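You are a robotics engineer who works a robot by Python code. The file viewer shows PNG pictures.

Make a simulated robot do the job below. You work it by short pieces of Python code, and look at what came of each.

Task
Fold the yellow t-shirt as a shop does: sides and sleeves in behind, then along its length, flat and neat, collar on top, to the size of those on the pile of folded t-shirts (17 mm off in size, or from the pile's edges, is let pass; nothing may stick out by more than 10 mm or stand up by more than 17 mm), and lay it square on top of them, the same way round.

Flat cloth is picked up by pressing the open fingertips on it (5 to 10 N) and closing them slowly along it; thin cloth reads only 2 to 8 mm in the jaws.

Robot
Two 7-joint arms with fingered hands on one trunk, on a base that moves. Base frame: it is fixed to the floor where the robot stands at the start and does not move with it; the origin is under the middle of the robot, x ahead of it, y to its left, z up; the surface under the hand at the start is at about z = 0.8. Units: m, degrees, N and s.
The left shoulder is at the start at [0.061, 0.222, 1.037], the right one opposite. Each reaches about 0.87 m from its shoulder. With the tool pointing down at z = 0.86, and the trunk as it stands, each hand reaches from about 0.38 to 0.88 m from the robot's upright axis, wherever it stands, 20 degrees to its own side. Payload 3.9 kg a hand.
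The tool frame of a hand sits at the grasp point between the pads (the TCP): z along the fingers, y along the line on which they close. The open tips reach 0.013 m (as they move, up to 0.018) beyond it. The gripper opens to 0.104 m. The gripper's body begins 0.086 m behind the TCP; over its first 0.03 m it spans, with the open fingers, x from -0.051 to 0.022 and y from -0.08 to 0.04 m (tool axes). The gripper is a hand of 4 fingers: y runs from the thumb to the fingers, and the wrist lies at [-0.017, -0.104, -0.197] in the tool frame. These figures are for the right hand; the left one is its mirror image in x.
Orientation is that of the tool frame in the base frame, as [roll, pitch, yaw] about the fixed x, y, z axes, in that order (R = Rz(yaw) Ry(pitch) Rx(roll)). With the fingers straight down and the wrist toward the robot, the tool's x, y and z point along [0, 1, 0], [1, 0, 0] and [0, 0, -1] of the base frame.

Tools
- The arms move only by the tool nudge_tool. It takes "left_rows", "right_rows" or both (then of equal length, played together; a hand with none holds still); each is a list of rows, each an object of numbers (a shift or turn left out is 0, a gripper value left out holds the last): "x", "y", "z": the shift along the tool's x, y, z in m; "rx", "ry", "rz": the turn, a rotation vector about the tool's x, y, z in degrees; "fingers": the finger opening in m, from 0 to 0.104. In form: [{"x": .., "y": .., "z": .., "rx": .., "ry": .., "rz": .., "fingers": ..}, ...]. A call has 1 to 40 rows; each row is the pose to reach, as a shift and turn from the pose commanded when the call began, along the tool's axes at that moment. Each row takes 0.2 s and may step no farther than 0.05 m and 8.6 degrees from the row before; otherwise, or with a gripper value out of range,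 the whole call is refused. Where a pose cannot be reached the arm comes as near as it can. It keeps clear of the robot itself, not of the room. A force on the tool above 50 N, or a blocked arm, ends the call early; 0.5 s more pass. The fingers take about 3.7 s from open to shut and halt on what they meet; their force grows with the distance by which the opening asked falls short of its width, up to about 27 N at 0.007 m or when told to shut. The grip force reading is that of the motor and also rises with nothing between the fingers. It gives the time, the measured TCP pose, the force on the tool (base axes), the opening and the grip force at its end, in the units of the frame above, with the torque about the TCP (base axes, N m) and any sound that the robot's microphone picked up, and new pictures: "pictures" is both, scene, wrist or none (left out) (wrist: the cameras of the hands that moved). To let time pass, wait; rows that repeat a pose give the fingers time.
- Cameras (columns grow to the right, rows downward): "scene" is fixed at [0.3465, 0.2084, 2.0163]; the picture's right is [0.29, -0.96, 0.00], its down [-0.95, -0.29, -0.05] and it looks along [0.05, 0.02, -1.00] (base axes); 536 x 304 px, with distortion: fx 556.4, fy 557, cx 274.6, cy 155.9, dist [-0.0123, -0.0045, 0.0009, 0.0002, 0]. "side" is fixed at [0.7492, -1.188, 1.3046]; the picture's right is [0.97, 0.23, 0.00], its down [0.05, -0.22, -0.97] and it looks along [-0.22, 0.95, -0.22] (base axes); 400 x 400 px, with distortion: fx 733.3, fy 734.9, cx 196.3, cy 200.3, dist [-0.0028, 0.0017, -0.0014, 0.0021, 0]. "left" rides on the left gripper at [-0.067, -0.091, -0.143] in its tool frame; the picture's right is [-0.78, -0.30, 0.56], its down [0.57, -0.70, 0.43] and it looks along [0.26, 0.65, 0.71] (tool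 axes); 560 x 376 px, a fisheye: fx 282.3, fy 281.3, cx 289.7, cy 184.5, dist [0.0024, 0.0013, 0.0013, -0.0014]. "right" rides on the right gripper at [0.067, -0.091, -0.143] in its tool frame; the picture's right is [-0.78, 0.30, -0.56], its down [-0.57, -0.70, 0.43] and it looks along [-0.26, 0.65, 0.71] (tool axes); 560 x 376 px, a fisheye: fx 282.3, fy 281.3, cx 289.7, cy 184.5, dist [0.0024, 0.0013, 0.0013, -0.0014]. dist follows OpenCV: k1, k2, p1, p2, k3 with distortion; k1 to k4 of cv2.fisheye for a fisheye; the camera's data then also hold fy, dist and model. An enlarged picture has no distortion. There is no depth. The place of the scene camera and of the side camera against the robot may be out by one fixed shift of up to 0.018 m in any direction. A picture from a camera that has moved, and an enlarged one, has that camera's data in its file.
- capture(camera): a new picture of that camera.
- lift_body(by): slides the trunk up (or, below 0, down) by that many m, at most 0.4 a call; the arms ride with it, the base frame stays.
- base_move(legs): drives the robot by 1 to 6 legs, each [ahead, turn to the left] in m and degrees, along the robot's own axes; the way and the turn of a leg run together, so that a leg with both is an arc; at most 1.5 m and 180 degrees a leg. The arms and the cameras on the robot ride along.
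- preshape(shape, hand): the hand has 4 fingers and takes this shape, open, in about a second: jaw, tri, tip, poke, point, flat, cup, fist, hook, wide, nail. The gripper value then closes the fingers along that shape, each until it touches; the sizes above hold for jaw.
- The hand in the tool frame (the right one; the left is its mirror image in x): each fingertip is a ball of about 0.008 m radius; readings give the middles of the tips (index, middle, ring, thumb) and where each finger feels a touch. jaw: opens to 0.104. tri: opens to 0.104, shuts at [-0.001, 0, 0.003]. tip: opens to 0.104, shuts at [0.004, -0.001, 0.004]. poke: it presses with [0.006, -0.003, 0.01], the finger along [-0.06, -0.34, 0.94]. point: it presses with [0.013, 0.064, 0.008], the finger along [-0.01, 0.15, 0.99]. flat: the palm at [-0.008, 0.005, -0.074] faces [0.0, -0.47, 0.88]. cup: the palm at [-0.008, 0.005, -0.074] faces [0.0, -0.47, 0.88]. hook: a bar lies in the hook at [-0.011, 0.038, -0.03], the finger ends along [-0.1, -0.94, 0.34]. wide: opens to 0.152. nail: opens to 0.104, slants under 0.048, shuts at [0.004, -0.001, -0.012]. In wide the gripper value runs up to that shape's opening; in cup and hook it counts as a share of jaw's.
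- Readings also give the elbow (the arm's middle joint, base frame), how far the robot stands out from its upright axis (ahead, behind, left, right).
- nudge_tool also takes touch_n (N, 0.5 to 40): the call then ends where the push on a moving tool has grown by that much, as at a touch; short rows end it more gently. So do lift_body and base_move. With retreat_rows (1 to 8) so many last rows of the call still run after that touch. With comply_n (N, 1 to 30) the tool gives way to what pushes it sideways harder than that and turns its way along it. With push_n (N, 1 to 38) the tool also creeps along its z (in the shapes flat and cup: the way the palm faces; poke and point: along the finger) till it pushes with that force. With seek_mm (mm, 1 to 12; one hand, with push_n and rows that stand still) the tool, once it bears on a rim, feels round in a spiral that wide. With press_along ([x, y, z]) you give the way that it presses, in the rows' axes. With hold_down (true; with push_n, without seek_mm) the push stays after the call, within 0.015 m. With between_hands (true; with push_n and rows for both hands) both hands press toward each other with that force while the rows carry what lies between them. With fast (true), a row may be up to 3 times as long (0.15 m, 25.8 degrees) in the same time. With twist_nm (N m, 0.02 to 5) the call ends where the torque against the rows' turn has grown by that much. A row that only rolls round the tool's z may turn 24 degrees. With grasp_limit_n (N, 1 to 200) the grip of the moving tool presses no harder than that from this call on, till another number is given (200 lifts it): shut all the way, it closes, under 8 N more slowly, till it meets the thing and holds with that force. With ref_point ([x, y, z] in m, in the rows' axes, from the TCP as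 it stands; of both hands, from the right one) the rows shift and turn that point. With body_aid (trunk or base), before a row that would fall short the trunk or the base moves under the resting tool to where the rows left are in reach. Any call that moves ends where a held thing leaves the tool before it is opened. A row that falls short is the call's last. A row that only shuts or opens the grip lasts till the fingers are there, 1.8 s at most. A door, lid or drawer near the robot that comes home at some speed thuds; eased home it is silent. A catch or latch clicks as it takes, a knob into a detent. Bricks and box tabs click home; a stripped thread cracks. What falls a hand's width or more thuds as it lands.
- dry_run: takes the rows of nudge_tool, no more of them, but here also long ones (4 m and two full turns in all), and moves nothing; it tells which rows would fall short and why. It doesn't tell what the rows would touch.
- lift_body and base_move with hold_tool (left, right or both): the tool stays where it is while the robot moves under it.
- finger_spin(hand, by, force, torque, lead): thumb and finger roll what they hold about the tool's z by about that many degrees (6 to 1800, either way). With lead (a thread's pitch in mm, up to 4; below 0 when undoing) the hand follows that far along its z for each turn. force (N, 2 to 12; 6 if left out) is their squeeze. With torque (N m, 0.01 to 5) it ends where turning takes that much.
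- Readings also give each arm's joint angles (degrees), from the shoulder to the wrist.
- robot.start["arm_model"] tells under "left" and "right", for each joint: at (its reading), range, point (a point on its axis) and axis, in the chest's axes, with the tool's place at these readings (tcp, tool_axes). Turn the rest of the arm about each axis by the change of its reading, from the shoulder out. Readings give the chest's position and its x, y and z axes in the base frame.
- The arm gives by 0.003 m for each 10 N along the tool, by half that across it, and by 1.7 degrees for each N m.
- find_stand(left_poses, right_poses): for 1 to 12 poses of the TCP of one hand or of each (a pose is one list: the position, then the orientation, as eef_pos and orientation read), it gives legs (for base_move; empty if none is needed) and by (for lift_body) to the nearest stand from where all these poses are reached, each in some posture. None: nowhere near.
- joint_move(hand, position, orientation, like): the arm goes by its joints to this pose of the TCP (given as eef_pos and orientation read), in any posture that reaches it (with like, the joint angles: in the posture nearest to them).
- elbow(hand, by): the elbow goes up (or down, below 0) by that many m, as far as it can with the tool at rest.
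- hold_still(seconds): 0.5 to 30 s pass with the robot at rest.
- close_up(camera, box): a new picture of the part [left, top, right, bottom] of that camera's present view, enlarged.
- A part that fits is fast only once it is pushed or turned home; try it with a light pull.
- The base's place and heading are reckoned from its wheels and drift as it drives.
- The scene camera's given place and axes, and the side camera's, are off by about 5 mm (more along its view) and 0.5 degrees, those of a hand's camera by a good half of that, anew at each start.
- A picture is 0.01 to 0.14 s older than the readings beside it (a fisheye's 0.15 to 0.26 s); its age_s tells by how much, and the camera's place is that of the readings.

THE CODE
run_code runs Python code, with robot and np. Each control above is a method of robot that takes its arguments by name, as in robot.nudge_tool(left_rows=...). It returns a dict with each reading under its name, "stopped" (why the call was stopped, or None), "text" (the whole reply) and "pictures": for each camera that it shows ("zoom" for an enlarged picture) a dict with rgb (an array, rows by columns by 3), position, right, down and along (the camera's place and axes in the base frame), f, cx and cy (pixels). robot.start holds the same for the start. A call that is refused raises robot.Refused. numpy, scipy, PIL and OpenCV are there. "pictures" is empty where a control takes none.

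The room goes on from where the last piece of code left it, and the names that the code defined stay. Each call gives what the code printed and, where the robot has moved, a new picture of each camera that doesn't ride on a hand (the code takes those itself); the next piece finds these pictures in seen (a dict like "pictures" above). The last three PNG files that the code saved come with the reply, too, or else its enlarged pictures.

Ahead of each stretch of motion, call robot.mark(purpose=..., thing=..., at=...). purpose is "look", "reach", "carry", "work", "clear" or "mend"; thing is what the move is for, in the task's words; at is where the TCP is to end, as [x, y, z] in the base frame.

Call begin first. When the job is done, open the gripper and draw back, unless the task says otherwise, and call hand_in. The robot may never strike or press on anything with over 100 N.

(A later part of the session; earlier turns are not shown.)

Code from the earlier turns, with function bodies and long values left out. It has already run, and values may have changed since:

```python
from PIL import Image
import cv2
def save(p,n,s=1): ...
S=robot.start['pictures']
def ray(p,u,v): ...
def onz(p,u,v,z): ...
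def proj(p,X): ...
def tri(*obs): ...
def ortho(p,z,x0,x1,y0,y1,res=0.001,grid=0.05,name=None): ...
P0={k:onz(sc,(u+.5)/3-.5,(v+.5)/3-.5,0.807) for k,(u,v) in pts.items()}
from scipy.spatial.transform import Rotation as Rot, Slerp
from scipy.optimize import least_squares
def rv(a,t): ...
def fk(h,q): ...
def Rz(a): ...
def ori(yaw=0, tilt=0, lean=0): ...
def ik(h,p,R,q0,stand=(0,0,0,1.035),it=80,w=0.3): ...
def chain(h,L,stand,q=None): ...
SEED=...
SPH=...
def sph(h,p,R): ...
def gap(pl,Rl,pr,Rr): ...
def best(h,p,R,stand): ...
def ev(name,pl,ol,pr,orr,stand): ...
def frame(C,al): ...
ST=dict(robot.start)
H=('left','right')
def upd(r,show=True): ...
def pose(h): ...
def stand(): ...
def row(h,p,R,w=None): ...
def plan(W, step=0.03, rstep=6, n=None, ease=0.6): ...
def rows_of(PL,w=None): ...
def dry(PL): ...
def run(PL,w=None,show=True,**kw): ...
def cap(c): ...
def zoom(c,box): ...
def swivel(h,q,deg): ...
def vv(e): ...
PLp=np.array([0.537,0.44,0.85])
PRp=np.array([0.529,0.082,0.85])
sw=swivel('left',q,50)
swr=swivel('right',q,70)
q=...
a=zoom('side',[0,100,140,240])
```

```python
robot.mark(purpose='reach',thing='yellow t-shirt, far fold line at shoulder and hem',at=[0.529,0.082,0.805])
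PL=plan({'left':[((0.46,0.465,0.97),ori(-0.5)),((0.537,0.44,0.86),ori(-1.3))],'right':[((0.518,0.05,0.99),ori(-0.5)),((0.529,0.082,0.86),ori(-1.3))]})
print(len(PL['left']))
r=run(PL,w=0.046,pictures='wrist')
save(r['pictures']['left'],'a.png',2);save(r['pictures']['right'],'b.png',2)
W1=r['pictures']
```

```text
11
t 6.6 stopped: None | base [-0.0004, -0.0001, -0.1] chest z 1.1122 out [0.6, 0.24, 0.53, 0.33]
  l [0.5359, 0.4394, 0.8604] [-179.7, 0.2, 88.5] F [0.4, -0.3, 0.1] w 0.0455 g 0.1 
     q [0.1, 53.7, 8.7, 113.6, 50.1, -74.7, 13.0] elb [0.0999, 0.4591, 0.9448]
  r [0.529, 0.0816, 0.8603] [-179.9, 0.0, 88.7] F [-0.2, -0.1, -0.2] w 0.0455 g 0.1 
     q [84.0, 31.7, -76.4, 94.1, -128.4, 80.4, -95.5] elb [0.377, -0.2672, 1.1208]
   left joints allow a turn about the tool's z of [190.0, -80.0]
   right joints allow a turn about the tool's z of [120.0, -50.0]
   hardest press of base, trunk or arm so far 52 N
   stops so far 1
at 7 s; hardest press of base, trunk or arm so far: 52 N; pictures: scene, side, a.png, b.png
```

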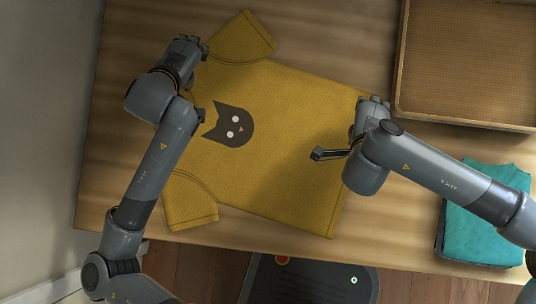

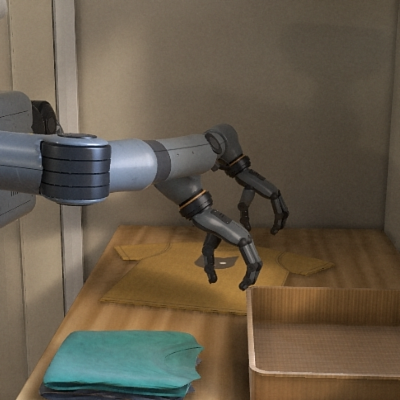

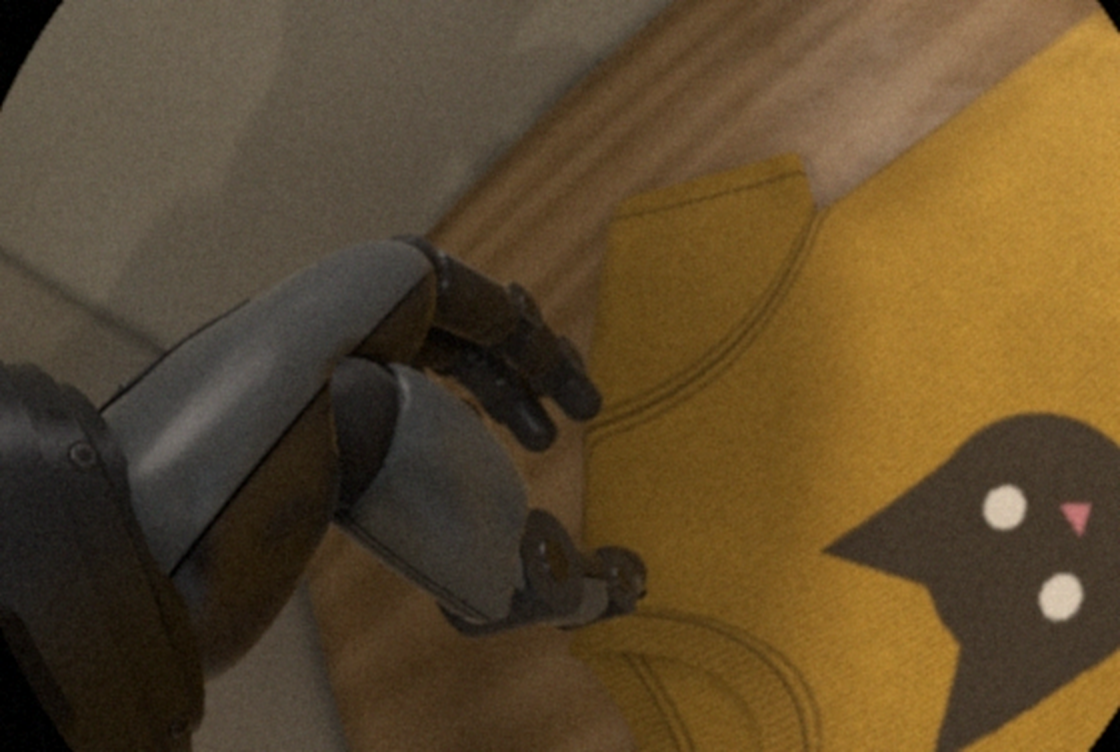

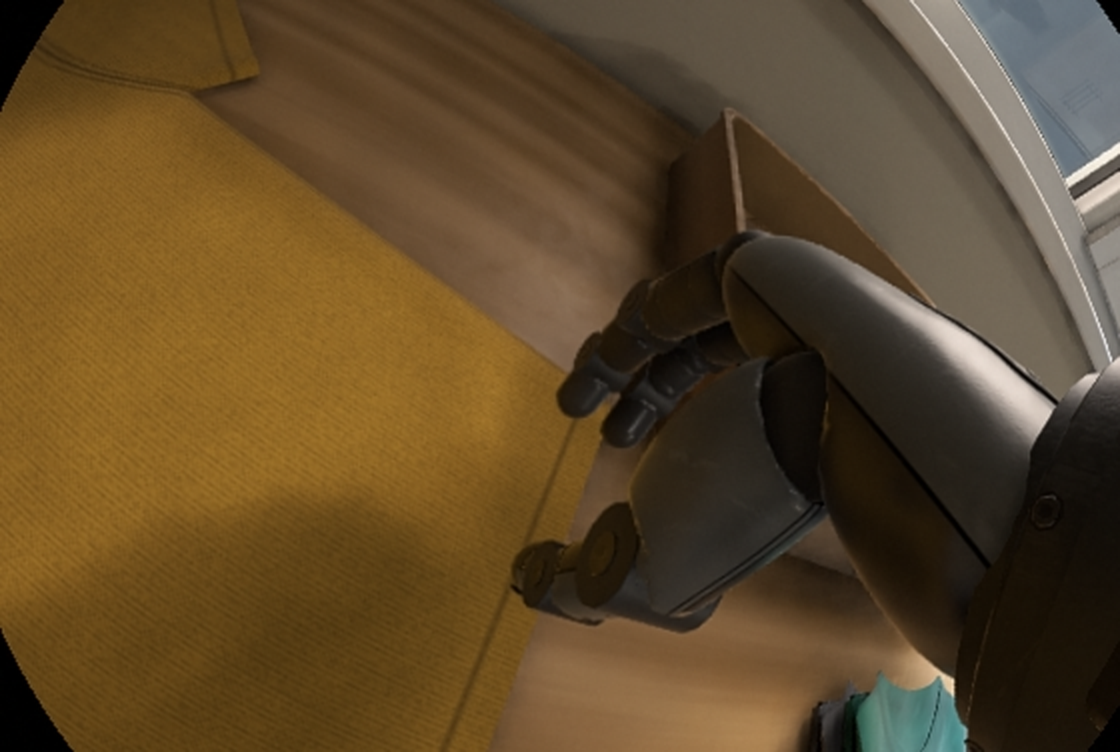

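```python
def marks(im,pts,x1,y1,res,col=(255,0,0)):
    for p in pts: cv2.circle(im,(int(round((y1-p[1])/res)),int(round((x1-p[0])/res))),3,col,-1)
    return im
def tips(h,p=None,R=None):
    if p is None:p,R=pose(h)
    return p+np.array(ST[h+'_fingertips'])@R.T
a=ortho(W1['left'],0.805,0.35,0.75,0.22,0.58,res=0.0006); marks(a,P0.values(),0.75,0.58,0.0006); marks(a,tips('left'),0.75,0.58,0.0006,(0,255,255))
b=ortho(W1['right'],0.805,0.35,0.75,0.0,0.36,res=0.0006); marks(b,P0.values(),0.75,0.36,0.0006); marks(b,tips('right'),0.75,0.36,0.0006,(0,255,255))
Image.fromarray(np.hstack([a,b])).save('a.png')
Zp=zoom('scene',[396,140,536,290]); 
ortho(Zp,0.838,0.27,0.6,-0.4,-0.08,res=0.0004,name='b.png')
print(tri((S['left'],899/2,292/2),(W1['left'],1004/2,507/2)),tri((S['left'],820/2,317/2),(W1['left'],824/2,551/2)))
print(tri((S['right'],184/2,252/2),(W1['right'],259/2,75/2)),tri((S['right'],152/2,265/2),(W1['right'],194/2,93/2)))
print(ST['left_fingertips'],ST['right_fingertips'])
```

```text
(array([0.4638, 0.3301, 0.8033]), [0.0003, 0.0003]) (array([0.4884, 0.3891, 0.8032]), [0.0019, 0.0019])
(array([0.6457, 0.2952, 0.8158]), [0.0, 0.0]) (array([0.6196, 0.3141, 0.8061]), [0.0014, 0.0014])
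[[-0.0105, 0.0296, 0.0038], [0.0113, 0.0308, 0.0038], [0.0316, 0.0309, -0.0002], [0.0001, -0.0325, 0.0035]] [[0.0101, 0.03, 0.0038], [-0.0115, 0.0309, 0.0037], [-0.0327, 0.031, 0.0005], [0.0007, -0.032, 0.0028]]
at 7 s; hardest press of base, trunk or arm so far: 52 N; pictures: a.png, b.png
```

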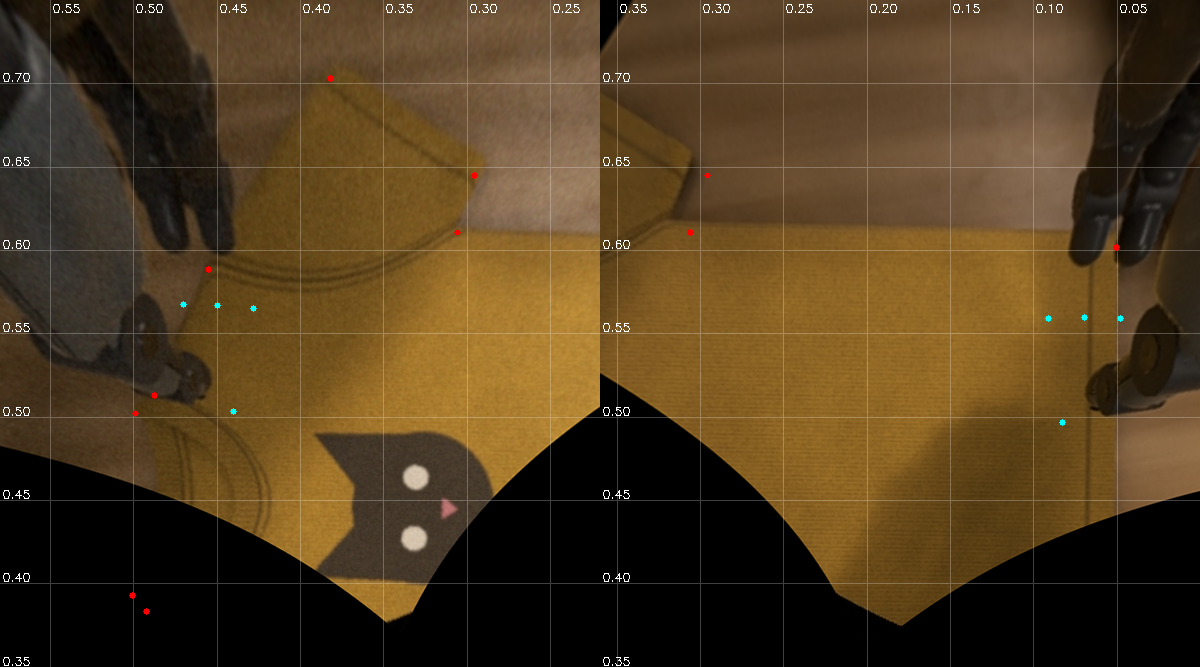

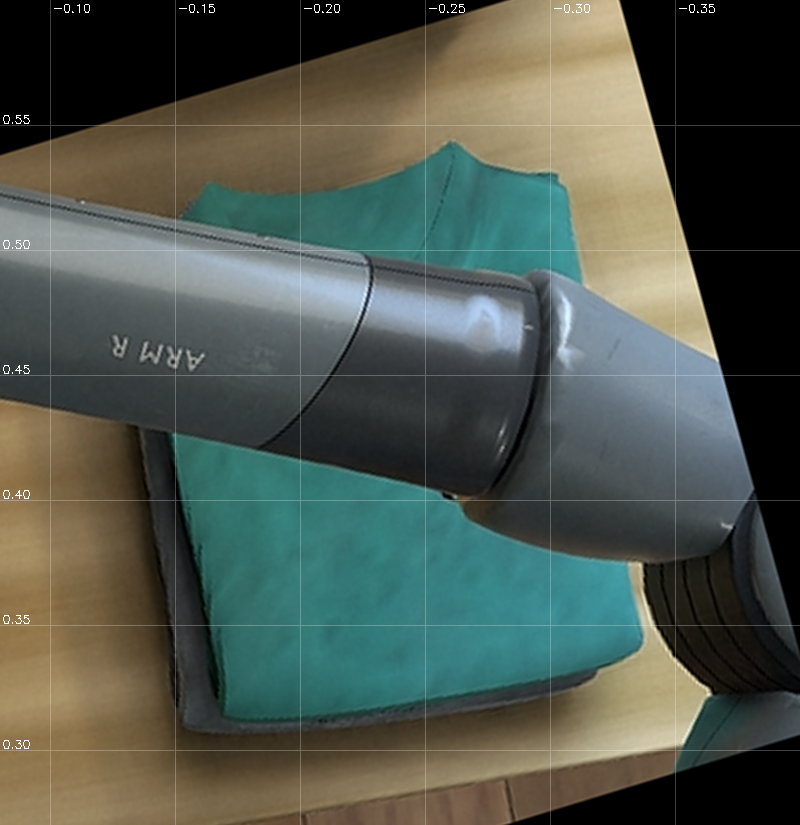

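```python
def haz(e):
    # distance of the elbow's middle from the zone by the door where the forearm touched
    d=np.array([max(0,e[0]-0.01),max(0,0.49-vv(e)),max(0,1.0-e[2],e[2]-1.08)]); return np.linalg.norm(d)
def sim(h,L,st=None,q=None,w=0.02):
    st=st or stand(); q=np.array(ST[h+'_joint angles'] if q is None else q,float); E=0;M=999;Hz=9;Z=9;V=-9
    for p,R in L:
        q,e,mg,P=ik(h,p,R,q,st,it=16,w=w); E=max(E,e);M=min(M,mg);Z=min(Z,P[3][2])
        if h=='left':Hz=min(Hz,haz(P[3]));V=max(V,vv(P[3]),vv(P[5])+0.02)
    return q,'%s err%3.0f mg%3.0f zmin %.2f'%(h[0],E*1000,M,Z)+(' haz %.3f v %.2f'%(Hz,V) if h=='left' else '')+' q'+str(np.round(q).astype(int))
def lin(A,n=6):
    out=[]
    for (p,R),(p2,R2) in zip(A[:-1],A[1:]):
        s=Slerp([0,1],Rot.from_matrix([R,R2]))
        out+=[(np.array(p)*(1-t)+np.array(p2)*t,s(t).as_matrix()) for t in np.arange(1,n+1)/n]
    return out
for al,C,hd,zc in((20,(.50,.30),20,1.2),(20,(.50,.30),15,1.2),(30,(.50,.30),20,1.2),(30,(.50,.30),25,1.15)):
    F=frame(C,al); print('---',al,C,hd,zc); q={}
    for h in H:
        q[h]=ST[h+'_joint angles']
        for t in np.linspace(0,1,6): q[h]=ik(h,*pose(h),q[h],(0,0,hd*t,1.112+(zc-1.112)*t),it=14,w=0)[0]
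    last={h:pose(h) for h in H}; st=(0,0,hd,zc)
    seq=[('p1',((.537,.44,.81),ori(0)),((.533,.082,.81),ori(0))),
     ('top',(F(.26,.165,1.17),ori(al,40)),(F(.26,-.193,1.17),ori(al,40))),
     ('lay',(F(-.088,.165,.82),ori(al,20)),(F(-.088,-.193,.82),ori(al,20))),
     ('p2',(F(.23,.09,.81),ori(al)),(F(.16,-.19,.81),ori(al))),
     ('l2',(F(-.055,.09,.82),ori(al,20)),(F(.02,-.19,.82),ori(al,20))),
     ('p3',(F(.06,-.21,.81),ori(al-65)),(F(-.06,-.21,.81),ori(al+65))),
     ('l3',(F(.06,.2,.83),ori(al-65)),(F(-.06,.2,.83),ori(al+65))),
     ('p4',(F(.06,0,.81),ori(al-65)),(F(-.06,0,.81),ori(al+65)))]
    for nm,a,b in seq:
        o=[]
        for h,t in zip(H,(a,b)):
            q[h],s=sim(h,lin([last[h],t]),st,q[h]); last[h]=t; o.append(s)
        print(nm,' | '.join(o))
for h in H: print(h,proj(W1[h],tips(h))*2)
```

```text
--- 20 (0.5, 0.3) 20 1.2
p1 l err  0 mg 52 zmin 1.00 haz 0.110 v 0.41 q[ 26  35 -27  87  37 -58   9] | r err  0 mg 23 zmin 1.17 q[  70   51  -88  103 -141   73  -78]
top l err  0 mg 53 zmin 1.00 haz 0.116 v 0.42 q[ 52  33 -15  76  15 -46  27] | r err  0 mg 20 zmin 1.20 q[  95   45  -79   65 -144   42 -110]
lay l err  0 mg 21 zmin 0.95 haz 0.095 v 0.41 q[-23  30 -16 123  -7 -40  34] | r err 27 mg  0 zmin 1.22 q[  85   45 -113  121 -164   77  -55]
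p2 l err  1 mg 16 zmin 0.94 haz 0.133 v 0.37 q[ 67  15 -60  18  57 -37  23] | r err  0 mg  2 zmin 1.18 q[  82   27 -106   43  -96   33 -132]
l2 l err  0 mg 26 zmin 0.92 haz 0.197 v 0.35 q[-15  16 -22 118 -17 -46  31] | r err  0 mg  3 zmin 1.21 q[  91   40 -116  101 -161   59  -57]
p3 l err  0 mg 29 zmin 0.92 haz 0.170 v 0.34 q[ 51   8 -47  63  54 -56 -20] | r err 12 mg  0 zmin 1.26 q[ 106   45 -135   98 -161   -8  -95]
l3 l err  0 mg 41 zmin 1.02 haz 0.100 v 0.53 q[ 35  47 -24  71  85 -72 -58] | r err 73 mg  0 zmin 1.23 q[ 115  -23 -145   40 -164  -19  -28]
p4 l err  0 mg 45 zmin 1.02 haz 0.105 v 0.50 q[ 38  33 -37  80  68 -62 -35] | r err  1 mg  0 zmin 1.24 q[ 113    9 -132   82 -156   -2  -70]
--- 20 (0.5, 0.3) 15 1.2
p1 l err  0 mg 48 zmin 0.99 haz 0.107 v 0.41 q[ 19  39 -22  92  37 -58  10] | r err  0 mg 24 zmin 1.16 q[  72   44  -88   98 -140   72  -81]
top l err  0 mg 48 zmin 1.00 haz 0.113 v 0.42 q[ 46  38 -10  81  16 -48  27] | r err  0 mg 21 zmin 1.19 q[  97   36  -79   57 -142   39 -113]
lay l err  0 mg 18 zmin 0.96 haz 0.095 v 0.41 q[-29  28 -10 126  -7 -39  34] | r err 23 mg  0 zmin 1.21 q[  86   41 -111  118 -164   75  -58]
p2 l err  0 mg 25 zmin 0.94 haz 0.134 v 0.37 q[ 52  20 -25  38  25 -48  22] | r err  0 mg  3 zmin 1.15 q[  80   17 -101   32  -94   34 -142]
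l2 l err  0 mg 23 zmin 0.94 haz 0.147 v 0.36 q[-18  26 -21 121 -19 -46  44] | r err  0 mg  4 zmin 1.19 q[  92   34 -114   97 -160   57  -60]
p3 l err  0 mg 26 zmin 0.94 haz 0.123 v 0.38 q[ 50  20 -53  72  59 -53 -12] | r err  2 mg  0 zmin 1.25 q[ 106   37 -133   94 -163  -10  -91]
l3 l err  0 mg 51 zmin 1.04 haz 0.087 v 0.53 q[ 31  59 -29  77  96 -64 -57] | r err141 mg  0 zmin 1.23 q[ 114  -23 -146   34 -164  -22  -28]
p4 l err  0 mg 53 zmin 1.05 haz 0.092 v 0.50 q[ 37  46 -43  87  76 -55 -30] | r err 70 mg  0 zmin 1.24 q[ 114    2 -132   76 -157   -6  -68]
--- 30 (0.5, 0.3) 20 1.2
p1 l err  0 mg 52 zmin 1.00 haz 0.110 v 0.41 q[ 26  35 -27  87  37 -58   9] | r err  0 mg 23 zmin 1.17 q[  70   51  -88  103 -141   73  -78]
top l err  0 mg 50 zmin 1.00 haz 0.109 v 0.42 q[ 46  35 -13  84   5 -53  37] | r err  0 mg 22 zmin 1.20 q[  95   36  -79   47 -130   27 -129]
lay l err  0 mg 18 zmin 0.95 haz 0.104 v 0.40 q[-26  27 -22 125 -26 -46  51] | r err 75 mg  0 zmin 1.18 q[  68   60  -95  120 -164   60  -78]
p2 l err  0 mg 26 zmin 0.94 haz 0.145 v 0.37 q[ 53  17 -27  37  18 -50  33] | r err 18 mg  0 zmin 1.13 q[  74   15  -89   19  -87   33 -169]
l2 l err  0 mg 26 zmin 0.93 haz 0.160 v 0.35 q[-12  25 -32 118 -31 -56  58] | r err 17 mg  0 zmin 1.16 q[  79   47 -101   96 -164   47  -76]
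p3 l err  0 mg 30 zmin 0.93 haz 0.153 v 0.35 q[ 56  10 -53  56  56 -50  -9] | r err  4 mg  0 zmin 1.21 q[ 105   38 -139   84 -157  -25 -103]
l3 l err  0 mg 44 zmin 1.03 haz 0.028 v 0.52 q[ 26  58 -29  88  87 -59 -42] | r err 24 mg  0 zmin 1.25 q[ 120  -23 -141   48 -150  -20  -52]
p4 l err  0 mg 54 zmin 1.04 haz 0.042 v 0.49 q[ 38  40 -44  86  66 -54 -19] | r err  0 mg  4 zmin 1.26 q[ 112   10 -135   77 -147  -13  -88]
--- 30 (0.5, 0.3) 25 1.15
p1 l err  0 mg 47 zmin 0.96 haz 0.112 v 0.42 q[ 34  34 -31  88  40 -63  10] | r err  0 mg 28 zmin 1.15 q[  71   62  -84  112 -136   76  -79]
top l err  0 mg 52 zmin 0.97 haz 0.111 v 0.42 q[ 58  34 -20  77   9 -55  37] | r err  0 mg 27 zmin 1.18 q[  95   46  -74   54 -127   32 -134]
lay l err  0 mg 13 zmin 0.91 haz 0.100 v 0.42 q[-17  35 -27 131 -20 -57  52] | r err 39 mg  0 zmin 1.15 q[  64   72  -86  129 -164   61  -83]
p2 l err  0 mg 21 zmin 0.90 haz 0.143 v 0.38 q[ 60  14 -33  35  24 -53  33] | r err  0 mg  3 zmin 1.12 q[  76   34  -86   43 -100   39 -152]
l2 l err  0 mg 22 zmin 0.89 haz 0.158 v 0.37 q[ -2  30 -38 122 -24 -66  58] | r err  0 mg  2 zmin 1.14 q[  75   61  -92  106 -162   50  -85]
p3 l err  0 mg 26 zmin 0.89 haz 0.156 v 0.37 q[ 63   5 -53  54  59 -53 -10] | r err  6 mg  0 zmin 1.18 q[ 115   45 -147   92 -150  -26 -106]
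l3 l err  0 mg 40 zmin 1.00 haz 0.026 v 0.52 q[ 35  55 -30  88  86 -66 -39] | r err  0 mg  3 zmin 1.25 q[ 130  -17 -142   60 -137  -21  -59]
p4 l err  0 mg 50 zmin 1.00 haz 0.040 v 0.49 q[ 45  36 -45  86  67 -60 -18] | r err  0 mg  7 zmin 1.27 q[ 120   18 -138   87 -138  -14  -93]
left [[586.8429 400.2351]
 [539.0556 431.0791]
 [491.5459 456.1429]
 [622.1619 572.2539]]
right [[572.0386 398.1086]
 [619.1761 429.076 ]
 [666.8904 455.981 ]
 [535.1769 566.7301]]
at 7 s; hardest press of base, trunk or arm so far: 52 N; pictures: none, as the robot has not moved
```

```python
SEED['right']=[[0,45,-20,85,-35,-35,-15],[40,30,-60,80,-30,-40,-20],[70,50,-60,80,-70,-50,-60]]
def whole(al,C,hd,zc,qr,yl=-65,yr=65,w=0.02):
    F=frame(C,al); print('---',al,C,hd,zc); q={}
    st=(0,0,hd,zc)
    h='left'; q[h]=ST[h+'_joint angles']
    for t in np.linspace(0,1,6): q[h]=ik(h,*pose(h),q[h],(0,0,hd*t,1.112+(zc-1.112)*t),it=14,w=0)[0]
    q['right']=ik('right',*pose('right'),qr,st,it=30,w=0)[0]
    last={h:pose(h) for h in H}
    seq=[('p1',((.537,.44,.81),ori(0)),((.533,.082,.81),ori(0))),
     ('top',(F(.26,.165,1.17),ori(al,40)),(F(.26,-.193,1.17),ori(al,40))),
     ('lay',(F(-.088,.165,.82),ori(al,20)),(F(-.088,-.193,.82),ori(al,20))),
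     ('p2',(F(.23,.09,.81),ori(al)),(F(.16,-.19,.81),ori(al))),
     ('l2',(F(-.055,.09,.82),ori(al,20)),(F(.02,-.19,.82),ori(al,20))),
     ('p3',(F(.06,-.21,.81),ori(al+yl)),(F(-.06,-.21,.81),ori(al+yr))),
     ('l3',(F(.06,.2,.83),ori(al+yl)),(F(-.06,.2,.83),ori(al+yr))),
     ('p4',(F(.06,0,.81),ori(al+yl)),(F(-.06,0,.81),ori(al+yr)))]
    for nm,a,b in seq:
        o=[]
        for h,t in zip(H,(a,b)):
            q[h],s=sim(h,lin([last[h],t]),st,q[h],w); last[h]=t; o.append(s)
        print(nm,' | '.join(o))
whole(20,(.5,.3),20,1.2,[30,40,-50,100,-10,-70,20])
whole(20,(.5,.3),20,1.15,[40,50,-55,100,-10,-70,20])
whole(20,(.5,.3),25,1.15,[40,50,-55,100,-10,-70,20])
whole(20,(.5,.3),20,1.15,ST['right_joint angles'],w=0.3)
```

```text
--- 20 (0.5, 0.3) 20 1.2
p1 l err  0 mg 52 zmin 1.00 haz 0.110 v 0.41 q[ 26  35 -27  87  37 -58   9] | r err  0 mg 21 zmin 0.93 q[ 11  17 -40 106 -13 -86  64]
top l err  0 mg 53 zmin 1.00 haz 0.116 v 0.42 q[ 52  33 -15  76  15 -46  27] | r err  0 mg 29 zmin 0.94 q[ 61  19 -30  70  -4 -53  49]
lay l err  0 mg 21 zmin 0.95 haz 0.095 v 0.41 q[-23  30 -16 123  -7 -40  34] | r err  0 mg 28 zmin 0.93 q[ -3  27 -48 116 -34 -61  64]
p2 l err  1 mg 16 zmin 0.94 haz 0.133 v 0.37 q[ 67  15 -60  18  57 -37  23] | r err  0 mg 33 zmin 0.93 q[ 46  12 -38  57  14 -58  43]
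l2 l err  0 mg 26 zmin 0.92 haz 0.197 v 0.35 q[-15  16 -22 118 -17 -46  31] | r err  0 mg 38 zmin 0.94 q[ 13  23 -44 100 -23 -57  62]
p3 l err  0 mg 29 zmin 0.92 haz 0.170 v 0.34 q[ 51   8 -47  63  54 -56 -20] | r err  0 mg 31 zmin 0.95 q[ 37  59 -60 112  67 -43  -9]
l3 l err  0 mg 41 zmin 1.02 haz 0.100 v 0.53 q[ 35  47 -24  71  85 -72 -58] | r err  0 mg 12 zmin 1.04 q[ 65 -11 -71  54  50 -47  13]
p4 l err  0 mg 45 zmin 1.02 haz 0.105 v 0.50 q[ 38  33 -37  80  68 -62 -35] | r err  0 mg 20 zmin 1.04 q[ 48  26 -69  96  47 -50  12]
--- 20 (0.5, 0.3) 20 1.15
p1 l err  0 mg 46 zmin 0.96 haz 0.110 v 0.42 q[ 27  39 -26  93  40 -64  11] | r err  0 mg 13 zmin 0.90 q[ 17  22 -42 112  -6 -95  67]
top l err  0 mg 50 zmin 0.97 haz 0.115 v 0.42 q[ 57  36 -17  75  19 -50  27] | r err  0 mg 22 zmin 0.91 q[ 68  23 -33  69   3 -56  49]
lay l err  0 mg 13 zmin 0.92 haz 0.093 v 0.42 q[-22  35 -14 131  -3 -48  36] | r err  0 mg 19 zmin 0.90 q[  4  34 -51 125 -27 -71  65]
p2 l err  0 mg 21 zmin 0.91 haz 0.133 v 0.39 q[ 60  17 -31  36  30 -51  23] | r err  0 mg 25 zmin 0.90 q[ 49  17 -41  65  19 -65  44]
l2 l err  0 mg 18 zmin 0.90 haz 0.145 v 0.38 q[ -9  33 -27 126 -13 -55  46] | r err  0 mg 37 zmin 0.91 q[ 18  28 -46 107 -16 -65  63]
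p3 l err  0 mg 21 zmin 0.91 haz 0.129 v 0.39 q[ 57  16 -53  71  61 -57 -12] | r err  0 mg 25 zmin 0.92 q[ 37  61 -54 117  70 -49  -8]
l3 l err  0 mg 45 zmin 1.01 haz 0.082 v 0.53 q[ 39  56 -31  77  93 -70 -53] | r err  0 mg 16 zmin 1.00 q[ 68  -7 -68  61  51 -53  16]
p4 l err  0 mg 47 zmin 1.01 haz 0.087 v 0.50 q[ 44  42 -43  87  76 -61 -28] | r err  0 mg 23 zmin 1.00 q[ 51  29 -66 101  50 -56  14]
--- 20 (0.5, 0.3) 25 1.15
p1 l err  0 mg 47 zmin 0.96 haz 0.112 v 0.42 q[ 34  34 -31  88  40 -63  10] | r err  0 mg 12 zmin 0.89 q[ 13  26 -38 117  -6 -96  68]
top l err  0 mg 53 zmin 0.98 haz 0.117 v 0.42 q[ 63  31 -21  68  19 -47  27] | r err  0 mg 21 zmin 0.91 q[ 63  29 -30  76   3 -59  48]
lay l err  0 mg 16 zmin 0.91 haz 0.093 v 0.42 q[-14  36 -20 128  -2 -49  37] | r err  0 mg 16 zmin 0.90 q[ -2  36 -47 128 -28 -71  67]
p2 l err  4 mg 15 zmin 0.91 haz 0.133 v 0.39 q[ 76  11 -79  17  77 -38  22] | r err  0 mg 22 zmin 0.90 q[ 43  23 -37  72  18 -68  45]
l2 l err1351 mg  0 zmin 1.34 haz 0.567 v 0.01 q[ 170  -20    0    2  164 -115 -172] | r err  0 mg 33 zmin 0.91 q[ 13  32 -42 111 -17 -66  63]
p3 l err1181 mg  0 zmin 1.29 haz 0.554 v 0.01 q[ 149  -23  -79    2  127 -115 -118] | r err  0 mg 21 zmin 0.92 q[ 31  68 -49 121  69 -47  -6]
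l3 l err801 mg  0 zmin 1.04 haz 0.443 v 0.11 q[  71  -23  -92    2  145 -115 -157] | r err  0 mg 23 zmin 1.00 q[ 64   0 -67  69  47 -55  20]
p4 l err808 mg  0 zmin 0.93 haz 0.400 v 0.12 q[  37  -23 -108    2  164 -115 -135] | r err  0 mg 29 zmin 1.00 q[ 47  34 -63 106  47 -57  15]
--- 20 (0.5, 0.3) 20 1.15
p1 l err  0 mg 47 zmin 0.97 haz 0.099 v 0.43 q[ 29  43 -30  93  43 -61  14] | r err  0 mg 33 zmin 1.17 q[  86   53  -99  107 -130   69  -74]
top l err  0 mg 49 zmin 0.99 haz 0.099 v 0.44 q[ 58  41 -22  76  22 -48  32] | r err  0 mg 32 zmin 1.22 q[ 109   45  -96   61 -129   38 -110]
lay l err  0 mg 13 zmin 0.95 haz 0.053 v 0.45 q[-21  45 -17 131  -5 -46  48] | r err  0 mg  2 zmin 1.21 q[  91   51 -110  127 -162   77  -59]
p2 l err  0 mg 21 zmin 0.94 haz 0.085 v 0.43 q[ 60  21 -41  38  37 -50  26] | r err  0 mg  8 zmin 1.15 q[  84   33  -99   51 -102   40 -132]
l2 l err  0 mg 18 zmin 0.94 haz 0.087 v 0.43 q[ -4  47 -34 126 -13 -56  61] | r err  0 mg  6 zmin 1.17 q[  88   50 -105  107 -158   61  -70]
p3 l err  0 mg 21 zmin 0.94 haz 0.076 v 0.43 q[ 62  20 -63  72  69 -51  -8] | r err  0 mg  0 zmin 1.20 q[ 118   40 -147   98 -135  -17 -111]
l3 l err  0 mg 50 zmin 1.04 haz 0.080 v 0.53 q[ 43  60 -40  77 101 -65 -53] | r err 34 mg  0 zmin 1.22 q[ 125  -23 -142   46 -159  -21  -30]
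p4 l err  0 mg 52 zmin 1.03 haz 0.085 v 0.50 q[ 47  45 -49  87  80 -57 -27] | r err  0 mg  2 zmin 1.23 q[ 123    8 -138   83 -131  -10  -87]
at 7 s; hardest press of base, trunk or arm so far: 52 N; pictures: none, as the robot has not moved
```

```python
def jpath(h,qa,qb,st):
    Rb=Rz(st[2]);o=np.array([st[0],st[1],st[3]])
    for t in np.linspace(0,1,11):
        p,R,P,A=fk(h,np.array(qa)*(1-t)+np.array(qb)*t); p=Rb@p+o;R=Rb@R;P=P@Rb.T+o
        c=sph(h,p,R)
        print('%.1f'%t,np.round(p,3),'low %.3f'%(c[:,2]-SPH[:,3]).min(),'elb',np.round(P[3],2),'gap %.3f'%gap(*pose('left'),p,R))
st=(0,0,20,1.19)
qa=ST['right_joint angles']
for t in np.linspace(0,1,6): qa=ik('right',*pose('right'),qa,(0,0,20*t,1.112+(1.19-1.112)*t),it=14,w=0)[0]
qb,e,mg,P=ik('right',(0.533,0.082,0.86),ori(-1.3),[35,45,-60,105,15,-80,65],st,it=30,w=0); print(qa,qb,e,mg)
jpath('right',qa,qb,st)
```

```text
[  72.6648   55.1433  -82.1961  108.8212 -135.5369   78.5925  -80.8629] [ 30.8956  38.9034 -55.2694 116.8931  10.3428 -95.5698  85.8654] 2.6557799105286596e-16 19.430183728114784
0.0 [0.529 0.082 0.86 ] low 0.842 elb [ 0.44 -0.25  1.18] gap 0.171
0.1 [0.439 0.164 0.86 ] low 0.825 elb [ 0.44 -0.25  1.16] gap 0.155
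0.2 [0.371 0.234 0.91 ] low 0.855 elb [ 0.43 -0.25  1.14] gap 0.141
0.3 [0.347 0.284 0.986] low 0.916 elb [ 0.43 -0.25  1.12] gap 0.091
0.4 [0.371 0.307 1.059] low 0.977 elb [ 0.42 -0.25  1.1 ] gap 0.062
0.5 [0.429 0.303 1.102] low 1.011 elb [ 0.41 -0.26  1.08] gap 0.059
0.6 [0.499 0.278 1.103] low 0.991 elb [ 0.4  -0.26  1.07] gap 0.079
0.7 [0.555 0.238 1.064] low 0.987 elb [ 0.39 -0.26  1.05] gap 0.115
0.8 [0.582 0.189 0.998] low 0.977 elb [ 0.38 -0.26  1.03] gap 0.155
0.9 [0.574 0.136 0.924] low 0.915 elb [ 0.37 -0.26  1.01] gap 0.166
1.0 [0.533 0.082 0.86 ] low 0.842 elb [ 0.35 -0.27  1.  ] gap 0.170
at 7 s; hardest press of base, trunk or arm so far: 52 N; pictures: none, as the robot has not moved
```

```python
robot.mark(purpose='reach',thing='yellow t-shirt, far fold line at shoulder and hem',at=[0.533,0.082,0.805])
r=upd(robot.lift_body(by=0.075,hold_tool='both'))
if not r['stopped'] and haz(np.array(ST['left_elbow']))>0.08:
    r=upd(robot.base_move(legs=[[0,20]],hold_tool='both'))
print(haz(np.array(ST['left_elbow'])))
```

```text
t 8.3 stopped: None | base [-0.0004, -0.0001, -0.1] chest z 1.1853 out [0.6, 0.24, 0.52, 0.32]
  l [0.5364, 0.4398, 0.859] [-179.7, 0.3, 88.5] F [0.5, 0.3, -0.2] w 0.0455 g 0.1 
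     q [-2.7, 49.2, 3.5, 108.7, 44.6, -66.0, 10.5] elb [0.088, 0.443, 0.9961]
  r [0.5294, 0.0823, 0.8597] [-179.8, 0.0, 88.7] F [0.0, -0.1, 0.0] w 0.0455 g 0.0 
     q [78.2, 27.8, -80.7, 90.3, -135.5, 75.7, -92.7] elb [0.3751, -0.2581, 1.156]
   hardest press of base, trunk or arm so far 52 N
   stops so far 1
t 12.1 stopped: None | base [-0.0001, 0.0022, 20.3] chest z 1.1853 out [0.73, 0.24, 0.45, 0.46]
  l [0.5338, 0.442, 0.8601] [-179.7, 0.1, 88.9] F [0.8, 0.0, 0.3] w 0.0455 g 0.1 
     q [27.4, 36.8, -22.3, 93.9, 40.2, -67.5, 8.1] elb [0.087, 0.43, 0.9907]
  r [0.5291, 0.0846, 0.8605] [179.9, 0.0, 88.8] F [0.2, -0.1, -0.4] w 0.0455 g 0.1 
     q [73.7, 55.5, -82.6, 109.3, -134.9, 78.8, -80.5] elb [0.4402, -0.2501, 1.183]
   hardest press of base, trunk or arm so far 52 N
   stops so far 1
0.11257038573266061
at 12 s; hardest press of base, trunk or arm so far: 52 N; pictures: scene, side
```

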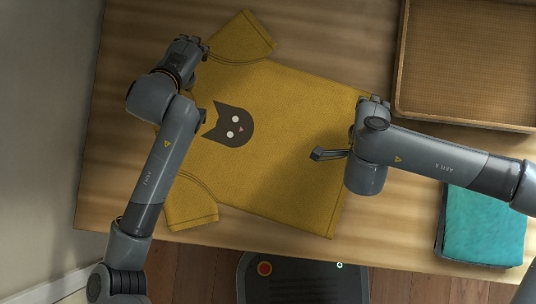

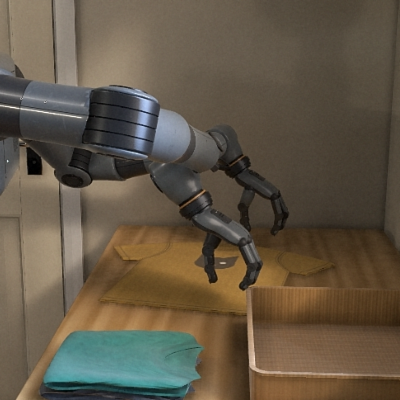

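```python
from scipy.optimize import minimize
st=stand(); qa=np.array(ST['right_joint angles'])
qb,e,mg,P=ik('right',(0.533,0.082,0.86),ori(-1.3),[35,45,-60,105,15,-80,65],st,it=30,w=0)
def wfk(h,q,st):
    Rb=Rz(st[2]);o=np.array([st[0],st[1],st[3]]); p,R,P,A=fk(h,q); return Rb@p+o,Rb@R,P@Rb.T+o
def cost(qm):
    Q=[qa+(qm-qa)*t for t in np.linspace(0,1,7)]+[qm+(qb-qm)*t for t in np.linspace(0,1,7)[1:]]
    c=0;pp=None
    for i,q in enumerate(Q):
        p,R,P=wfk('right',q,st); s=sph('right',p,R)
        if pp is not None:c+=np.linalg.norm(p-pp)
        pp=p; low=s[:,2]-SPH[:,3]
        c+=10*max(0,0.84-low.min())
        for k in range(len(s)):
            if s[k,0]+SPH[k,3]>0.55 and s[k,1]-SPH[k,3]<0.035 and 0<i<12: c+=5*max(0,0.91-low[k])
        c+=5*max(0,0.97-P[3][2])
    return c+0.002*np.abs(qm-(qa+qb)/2).sum()+0.02*max(0,abs(qm[5]+18)-3)
res=minimize(cost,(qa+qb)/2,method='Powell',options=dict(maxfev=3000)); qm=res.x; print(qm,res.fun)
jpath('right',qa,qm,st); jpath('right',qm,qb,st)
save(zoom('side',[0,110,90,200]),'a.png',1.5)
```

```text
[ 52.199   81.2984 -70.5837 113.6138 -62.0329 -15.       2.6498] 0.8909678198681277
0.0 [0.528 0.086 0.861] low 0.843 elb [ 0.44 -0.25  1.18] gap 0.168
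0.1 [0.504 0.108 0.857] low 0.831 elb [ 0.44 -0.26  1.18] gap 0.173
0.2 [0.484 0.13  0.864] low 0.830 elb [ 0.43 -0.28  1.18] gap 0.186
0.3 [0.472 0.151 0.882] low 0.838 elb [ 0.42 -0.29  1.18] gap 0.203
0.4 [0.47  0.168 0.908] low 0.856 elb [ 0.42 -0.31  1.18] gap 0.184
0.5 [0.478 0.18  0.939] low 0.880 elb [ 0.41 -0.32  1.17] gap 0.174
0.6 [0.497 0.184 0.974] low 0.910 elb [ 0.4  -0.33  1.18] gap 0.163
0.7 [0.525 0.178 1.008] low 0.934 elb [ 0.39 -0.34  1.18] gap 0.161
0.8 [0.559 0.162 1.039] low 0.959 elb [ 0.38 -0.36  1.18] gap 0.176
0.9 [0.597 0.135 1.066] low 0.985 elb [ 0.38 -0.37  1.18] gap 0.210
1.0 [0.636 0.098 1.087] low 1.011 elb [ 0.37 -0.38  1.19] gap 0.253
0.0 [0.636 0.098 1.087] low 1.011 elb [ 0.37 -0.38  1.19] gap 0.253
0.1 [0.643 0.103 1.092] low 1.010 elb [ 0.37 -0.37  1.17] gap 0.240
0.2 [0.651 0.103 1.088] low 0.991 elb [ 0.38 -0.36  1.15] gap 0.237
0.3 [0.657 0.1   1.075] low 0.977 elb [ 0.38 -0.35  1.13] gap 0.239
0.4 [0.66  0.095 1.053] low 0.970 elb [ 0.38 -0.34  1.11] gap 0.245
0.5 [0.657 0.09  1.024] low 0.968 elb [ 0.38 -0.33  1.09] gap 0.251
0.6 [0.648 0.086 0.991] low 0.970 elb [ 0.38 -0.31  1.07] gap 0.239
0.7 [0.63  0.083 0.955] low 0.941 elb [ 0.38 -0.3   1.05] gap 0.217
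0.8 [0.605 0.082 0.92 ] low 0.911 elb [ 0.37 -0.29  1.03] gap 0.198
0.9 [0.572 0.082 0.887] low 0.875 elb [ 0.36 -0.28  1.01] gap 0.183
1.0 [0.533 0.082 0.86 ] low 0.842 elb [ 0.35 -0.27  1.  ] gap 0.172
at 12 s; hardest press of base, trunk or arm so far: 52 N; pictures: a.png
```

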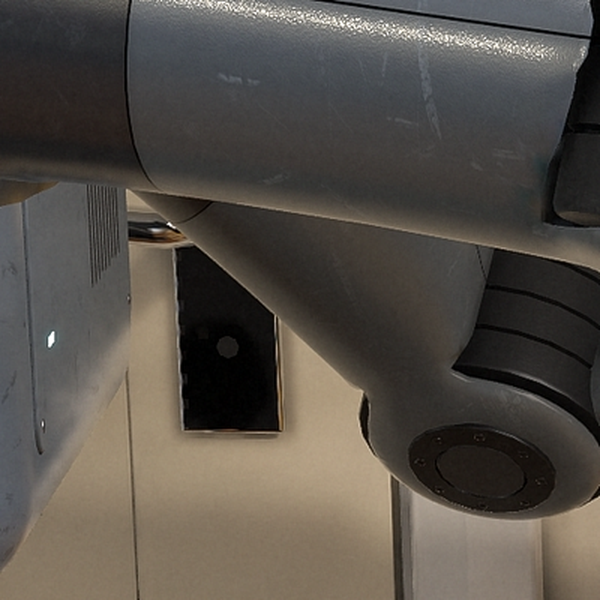

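```python
bestc=None
rng=np.random.default_rng(0)
for k in range(250):
    tgt=np.array([0.53,0.1,0.95])+rng.normal(size=3)*[0.05,0.05,0.04]; w567=(qa[4:]+qb[4:])/2+rng.normal(size=3)*[20,8,20]; q3=rng.uniform(-120,-50)
    f=lambda x:wfk('right',np.r_[x[0],x[1],q3,x[2],w567],st)[0]-tgt
    s=least_squares(f,[50,60,110],bounds=([-60,-20,5],[165,140,135]),max_nfev=15)
    qq=np.r_[s.x[0],s.x[1],q3,s.x[2],w567]
    c=cost(qq)-0.002*np.abs(qq-(qa+qb)/2).sum()-0.02*max(0,abs(qq[5]+18)-3)
    if bestc is None or c<bestc[0]:bestc=(c,qq)
print(bestc); qm=bestc[1]
jpath('right',qa,qm,st); jpath('right',qm,qb,st)
```

```text
(np.float64(0.7914020158651094), array([  95.789 ,   74.7606, -118.2858,  119.5636,  -17.4851,   -9.0622,   26.7179]))
0.0 [0.528 0.086 0.861] low 0.843 elb [ 0.44 -0.25  1.18] gap 0.168
0.1 [0.486 0.103 0.854] low 0.828 elb [ 0.44 -0.25  1.19] gap 0.171
0.2 [0.448 0.12  0.859] low 0.824 elb [ 0.44 -0.26  1.21] gap 0.180
0.3 [0.42  0.138 0.874] low 0.831 elb [ 0.43 -0.27  1.22] gap 0.194
0.4 [0.406 0.157 0.896] low 0.847 elb [ 0.43 -0.27  1.23] gap 0.191
0.5 [0.407 0.173 0.922] low 0.869 elb [ 0.43 -0.28  1.24] gap 0.173
0.6 [0.422 0.185 0.946] low 0.893 elb [ 0.42 -0.28  1.25] gap 0.163
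0.7 [0.451 0.189 0.966] low 0.917 elb [ 0.42 -0.29  1.26] gap 0.145
0.8 [0.488 0.183 0.98 ] low 0.938 elb [ 0.41 -0.3   1.26] gap 0.136
0.9 [0.53  0.165 0.986] low 0.952 elb [ 0.41 -0.31  1.27] gap 0.147
1.0 [0.57  0.135 0.984] low 0.958 elb [ 0.4  -0.31  1.28] gap 0.181
0.0 [0.57  0.135 0.984] low 0.958 elb [ 0.4  -0.31  1.28] gap 0.181
0.1 [0.571 0.154 0.979] low 0.957 elb [ 0.41 -0.3   1.26] gap 0.162
0.2 [0.571 0.168 0.974] low 0.956 elb [ 0.42 -0.29  1.23] gap 0.145
0.3 [0.57  0.178 0.967] low 0.953 elb [ 0.43 -0.29  1.2 ] gap 0.136
0.4 [0.569 0.182 0.959] low 0.948 elb [ 0.43 -0.28  1.17] gap 0.134
0.5 [0.567 0.181 0.949] low 0.940 elb [ 0.43 -0.27  1.14] gap 0.139
0.6 [0.565 0.172 0.936] low 0.928 elb [ 0.42 -0.27  1.11] gap 0.152
0.7 [0.562 0.158 0.921] low 0.912 elb [ 0.41 -0.27  1.08] gap 0.172
0.8 [0.556 0.138 0.903] low 0.892 elb [ 0.39 -0.27  1.05] gap 0.166
0.9 [0.547 0.112 0.882] low 0.868 elb [ 0.37 -0.27  1.02] gap 0.164
1.0 [0.533 0.082 0.86 ] low 0.842 elb [ 0.35 -0.27  1.  ] gap 0.172
at 12 s; hardest press of base, trunk or arm so far: 52 N; pictures: none, as the robot has not moved
```

```python
qm=res.x
def eul(R): return [float(a) for a in Rot.from_matrix(R).as_euler('xyz',degrees=True)]
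p,R,_=wfk('right',qm,stand())
robot.mark(purpose='reach',thing='yellow t-shirt, hem at the far fold line',at=[0.533,0.082,0.805])
r=upd(robot.joint_move(hand='right',position=[float(a) for a in p],orientation=eul(R),like=[float(a) for a in qm]))
if not r['stopped'] and np.abs(np.array(ST['right_joint angles'])-qm).max()<30:
    r=upd(robot.joint_move(hand='right',position=[0.533,0.082,0.86],orientation=eul(ori(-1.3)),like=[float(a) for a in qb]))
    W2={h:cap(h) for h in H}
    a=ortho(W2['left'],0.805,0.35,0.75,0.22,0.58,res=0.0006); marks(a,P0.values(),0.75,0.58,0.0006); marks(a,tips('left'),0.75,0.58,0.0006,(0,255,255))
    b=ortho(W2['right'],0.805,0.35,0.75,0.0,0.36,res=0.0006); marks(b,P0.values(),0.75,0.36,0.0006); marks(b,tips('right'),0.75,0.36,0.0006,(0,255,255))
    Image.fromarray(np.hstack([a,b])).save('a.png')
```

```text
t 14.7 stopped: None | base [-0.0, 0.0022, 20.3] chest z 1.1845 out [0.73, 0.24, 0.45, 0.56]
  l [0.5339, 0.442, 0.8602] [-179.8, 0.1, 88.9] F [0.6, 0.5, -0.4] w 0.0455 g 0.2 
     q [27.4, 36.8, -22.3, 94.0, 40.2, -67.5, 8.1] elb [0.0868, 0.4309, 0.99]
  r [0.6363, 0.0973, 1.0873] [-62.7, 36.6, -39.4] F [-0.4, 0.2, -0.6] w 0.0455 g 0.0 
     q [53.3, 81.2, -71.8, 113.8, -60.5, -15.5, 1.5] elb [0.3679, -0.3781, 1.1861]
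   hardest press of base, trunk or arm so far 52 N
   stops so far 1
t 16.9 stopped: None | base [-0.0, 0.0022, 20.3] chest z 1.185 out [0.73, 0.24, 0.45, 0.44]
  l [0.5341, 0.4419, 0.8603] [-179.8, 0.1, 88.9] F [0.0, 0.5, -0.1] w 0.0455 g 0.1 
     q [27.4, 36.8, -22.3, 93.9, 40.2, -67.5, 8.1] elb [0.0878, 0.4301, 0.9911]
  r [0.5329, 0.0821, 0.8596] [-179.9, -0.3, 88.5] F [0.5, -0.4, 0.0] w 0.0455 g 0.0 
     q [29.1, 37.6, -53.0, 117.3, 9.0, -96.5, 84.1] elb [0.3451, -0.2641, 0.986]
   hardest press of base, trunk or arm so far 52 N
   stops so far 1
at 17 s; hardest press of base, trunk or arm so far: 52 N; pictures: scene, side, a.png
```

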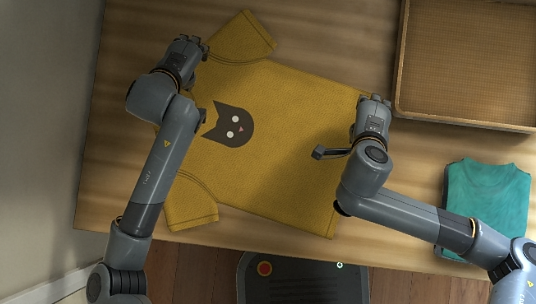

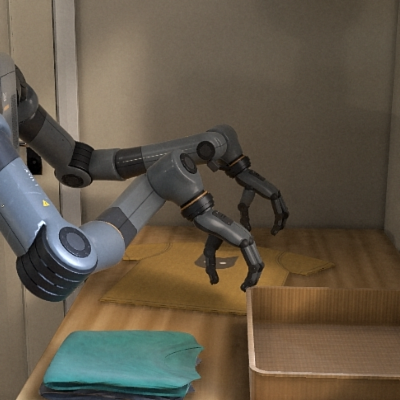

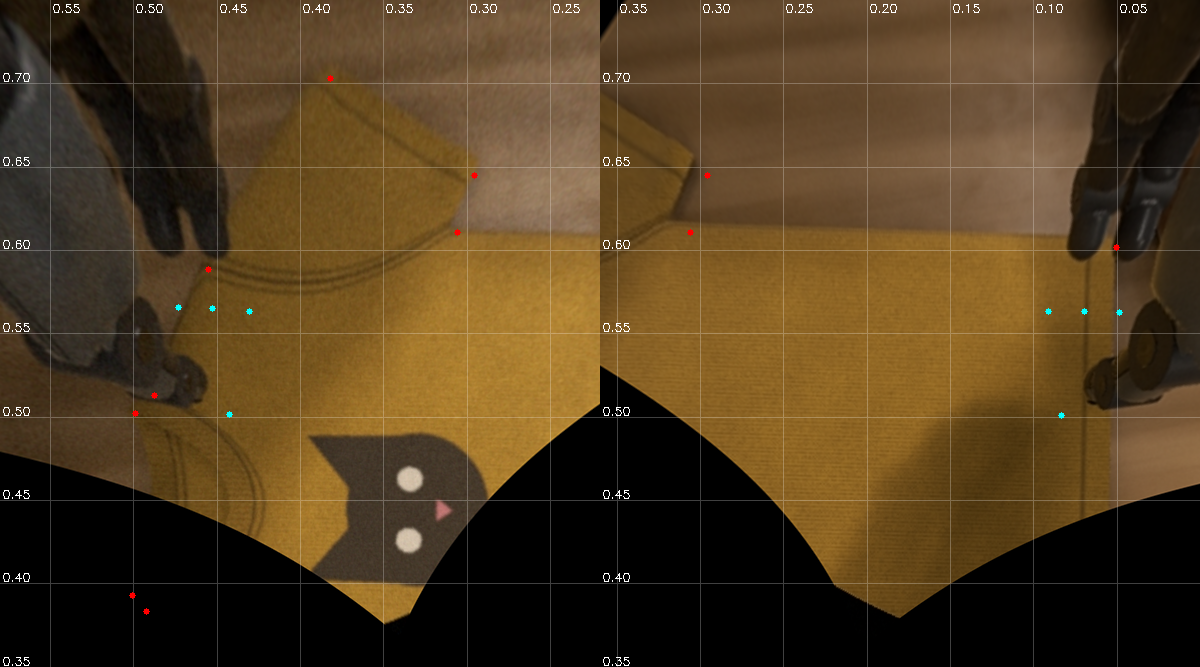

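```python
robot.mark(purpose='reach',thing='yellow t-shirt, far fold line at shoulder and hem',at=[0.533,0.083,0.812])
r=run(plan({'left':[((0.536,0.443,0.826),ori(-1.3))],'right':[((0.533,0.083,0.826),ori(-1.3))]},step=0.012),show=False)
r=upd(robot.nudge_tool(left_rows=[{}]*6,right_rows=[{}]*6,push_n=7,pictures='wrist'))
print(r['text'])
save(r['pictures']['left'],'a.png',2);save(r['pictures']['right'],'b.png',2)
```

```text
t 19.9 stopped: None | base [-0.0, 0.0022, 20.3] chest z 1.1851 out [0.73, 0.24, 0.44, 0.44]
  l [0.536, 0.4426, 0.8151] [180.0, 0.0, 88.9] F [0.4, 1.0, 6.4] w 0.0469 g 0.1 
     q [26.0, 34.6, -24.4, 88.6, 38.4, -61.4, 6.2] elb [0.086, 0.4201, 0.981]
  r [0.5328, 0.0825, 0.8161] [179.7, 0.2, 89.0] F [0.6, -0.2, 6.8] w 0.0466 g 0.1 
     q [27.0, 36.6, -56.1, 112.2, 5.2, -90.8, 85.3] elb [0.3341, -0.264, 0.977]
   left_mean force [0.4, 0.45, 2.51]
   right_mean force [0.43, 0.0, 2.81]
   left joints allow a turn about the tool's z of [80.0, -130.0]
   right joints allow a turn about the tool's z of [40.0, -260.0]
   hardest press of base, trunk or arm so far 52 N
   stops so far 1
time_s: 19.9
left_eef_pos: [0.536, 0.4426, 0.8151]
left_orientation: [180.0, 0.0, 88.9]
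left_force: [0.4, 1.0, 6.4]
left_mean force: [0.4, 0.45, 2.51]
left_ft_torque: [-0.1, 0.1, -0.05]
left_width: 0.0469
left_grasp_force: 0.1
left_shape: jaw
left_fingertips: [[-0.0105, 0.0296, 0.0038], [0.0117, 0.0312, 0.0034], [0.0316, 0.0309, -0.0002], [0.0001, -0.0325, 0.0035]]
left_joint angles: [26.0, 34.6, -24.4, 88.6, 38.4, -61.4, 6.2]
left_elbow: [0.086, 0.4201, 0.981]
right_eef_pos: [0.5328, 0.0825, 0.8161]
right_orientation: [179.7, 0.2, 89.0]
right_force: [0.6, -0.2, 6.8]
right_mean force: [0.43, 0.0, 2.81]
right_ft_torque: [0.02, 0.09, 0.01]
right_width: 0.0466
right_grasp_force: 0.1
right_shape: jaw
right_fingertips: [[0.0099, 0.031, 0.0037], [-0.0111, 0.0307, 0.0028], [-0.0327, 0.031, 0.0005], [0.0006, -0.0309, 0.0031]]
right_joint angles: [27.0, 36.6, -56.1, 112.2, 5.2, -90.8, 85.3]
right_elbow: [0.3341, -0.264, 0.977]
left joints allow a turn about the tool's z of: [80.0, -130.0]
right joints allow a turn about the tool's z of: [40.0, -260.0]
trunk travel left (down, up): [-0.638, 0.302]
robot x, y, heading: [-0.0, 0.0022, 20.3]
stands out: [0.73, 0.24, 0.44, 0.44]
chest position: [-0.0009, -0.0009, 1.1851]
chest axes: [[0.9381, 0.3463, 0.0014], [-0.3463, 0.9381, 0.0001], [-0.0012, -0.0006, 1.0]]
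hardest press of base, trunk or arm so far: 52 N
stops so far: 1
at 20 s; hardest press of base, trunk or arm so far: 52 N; pictures: scene, side, a.png, b.png
```

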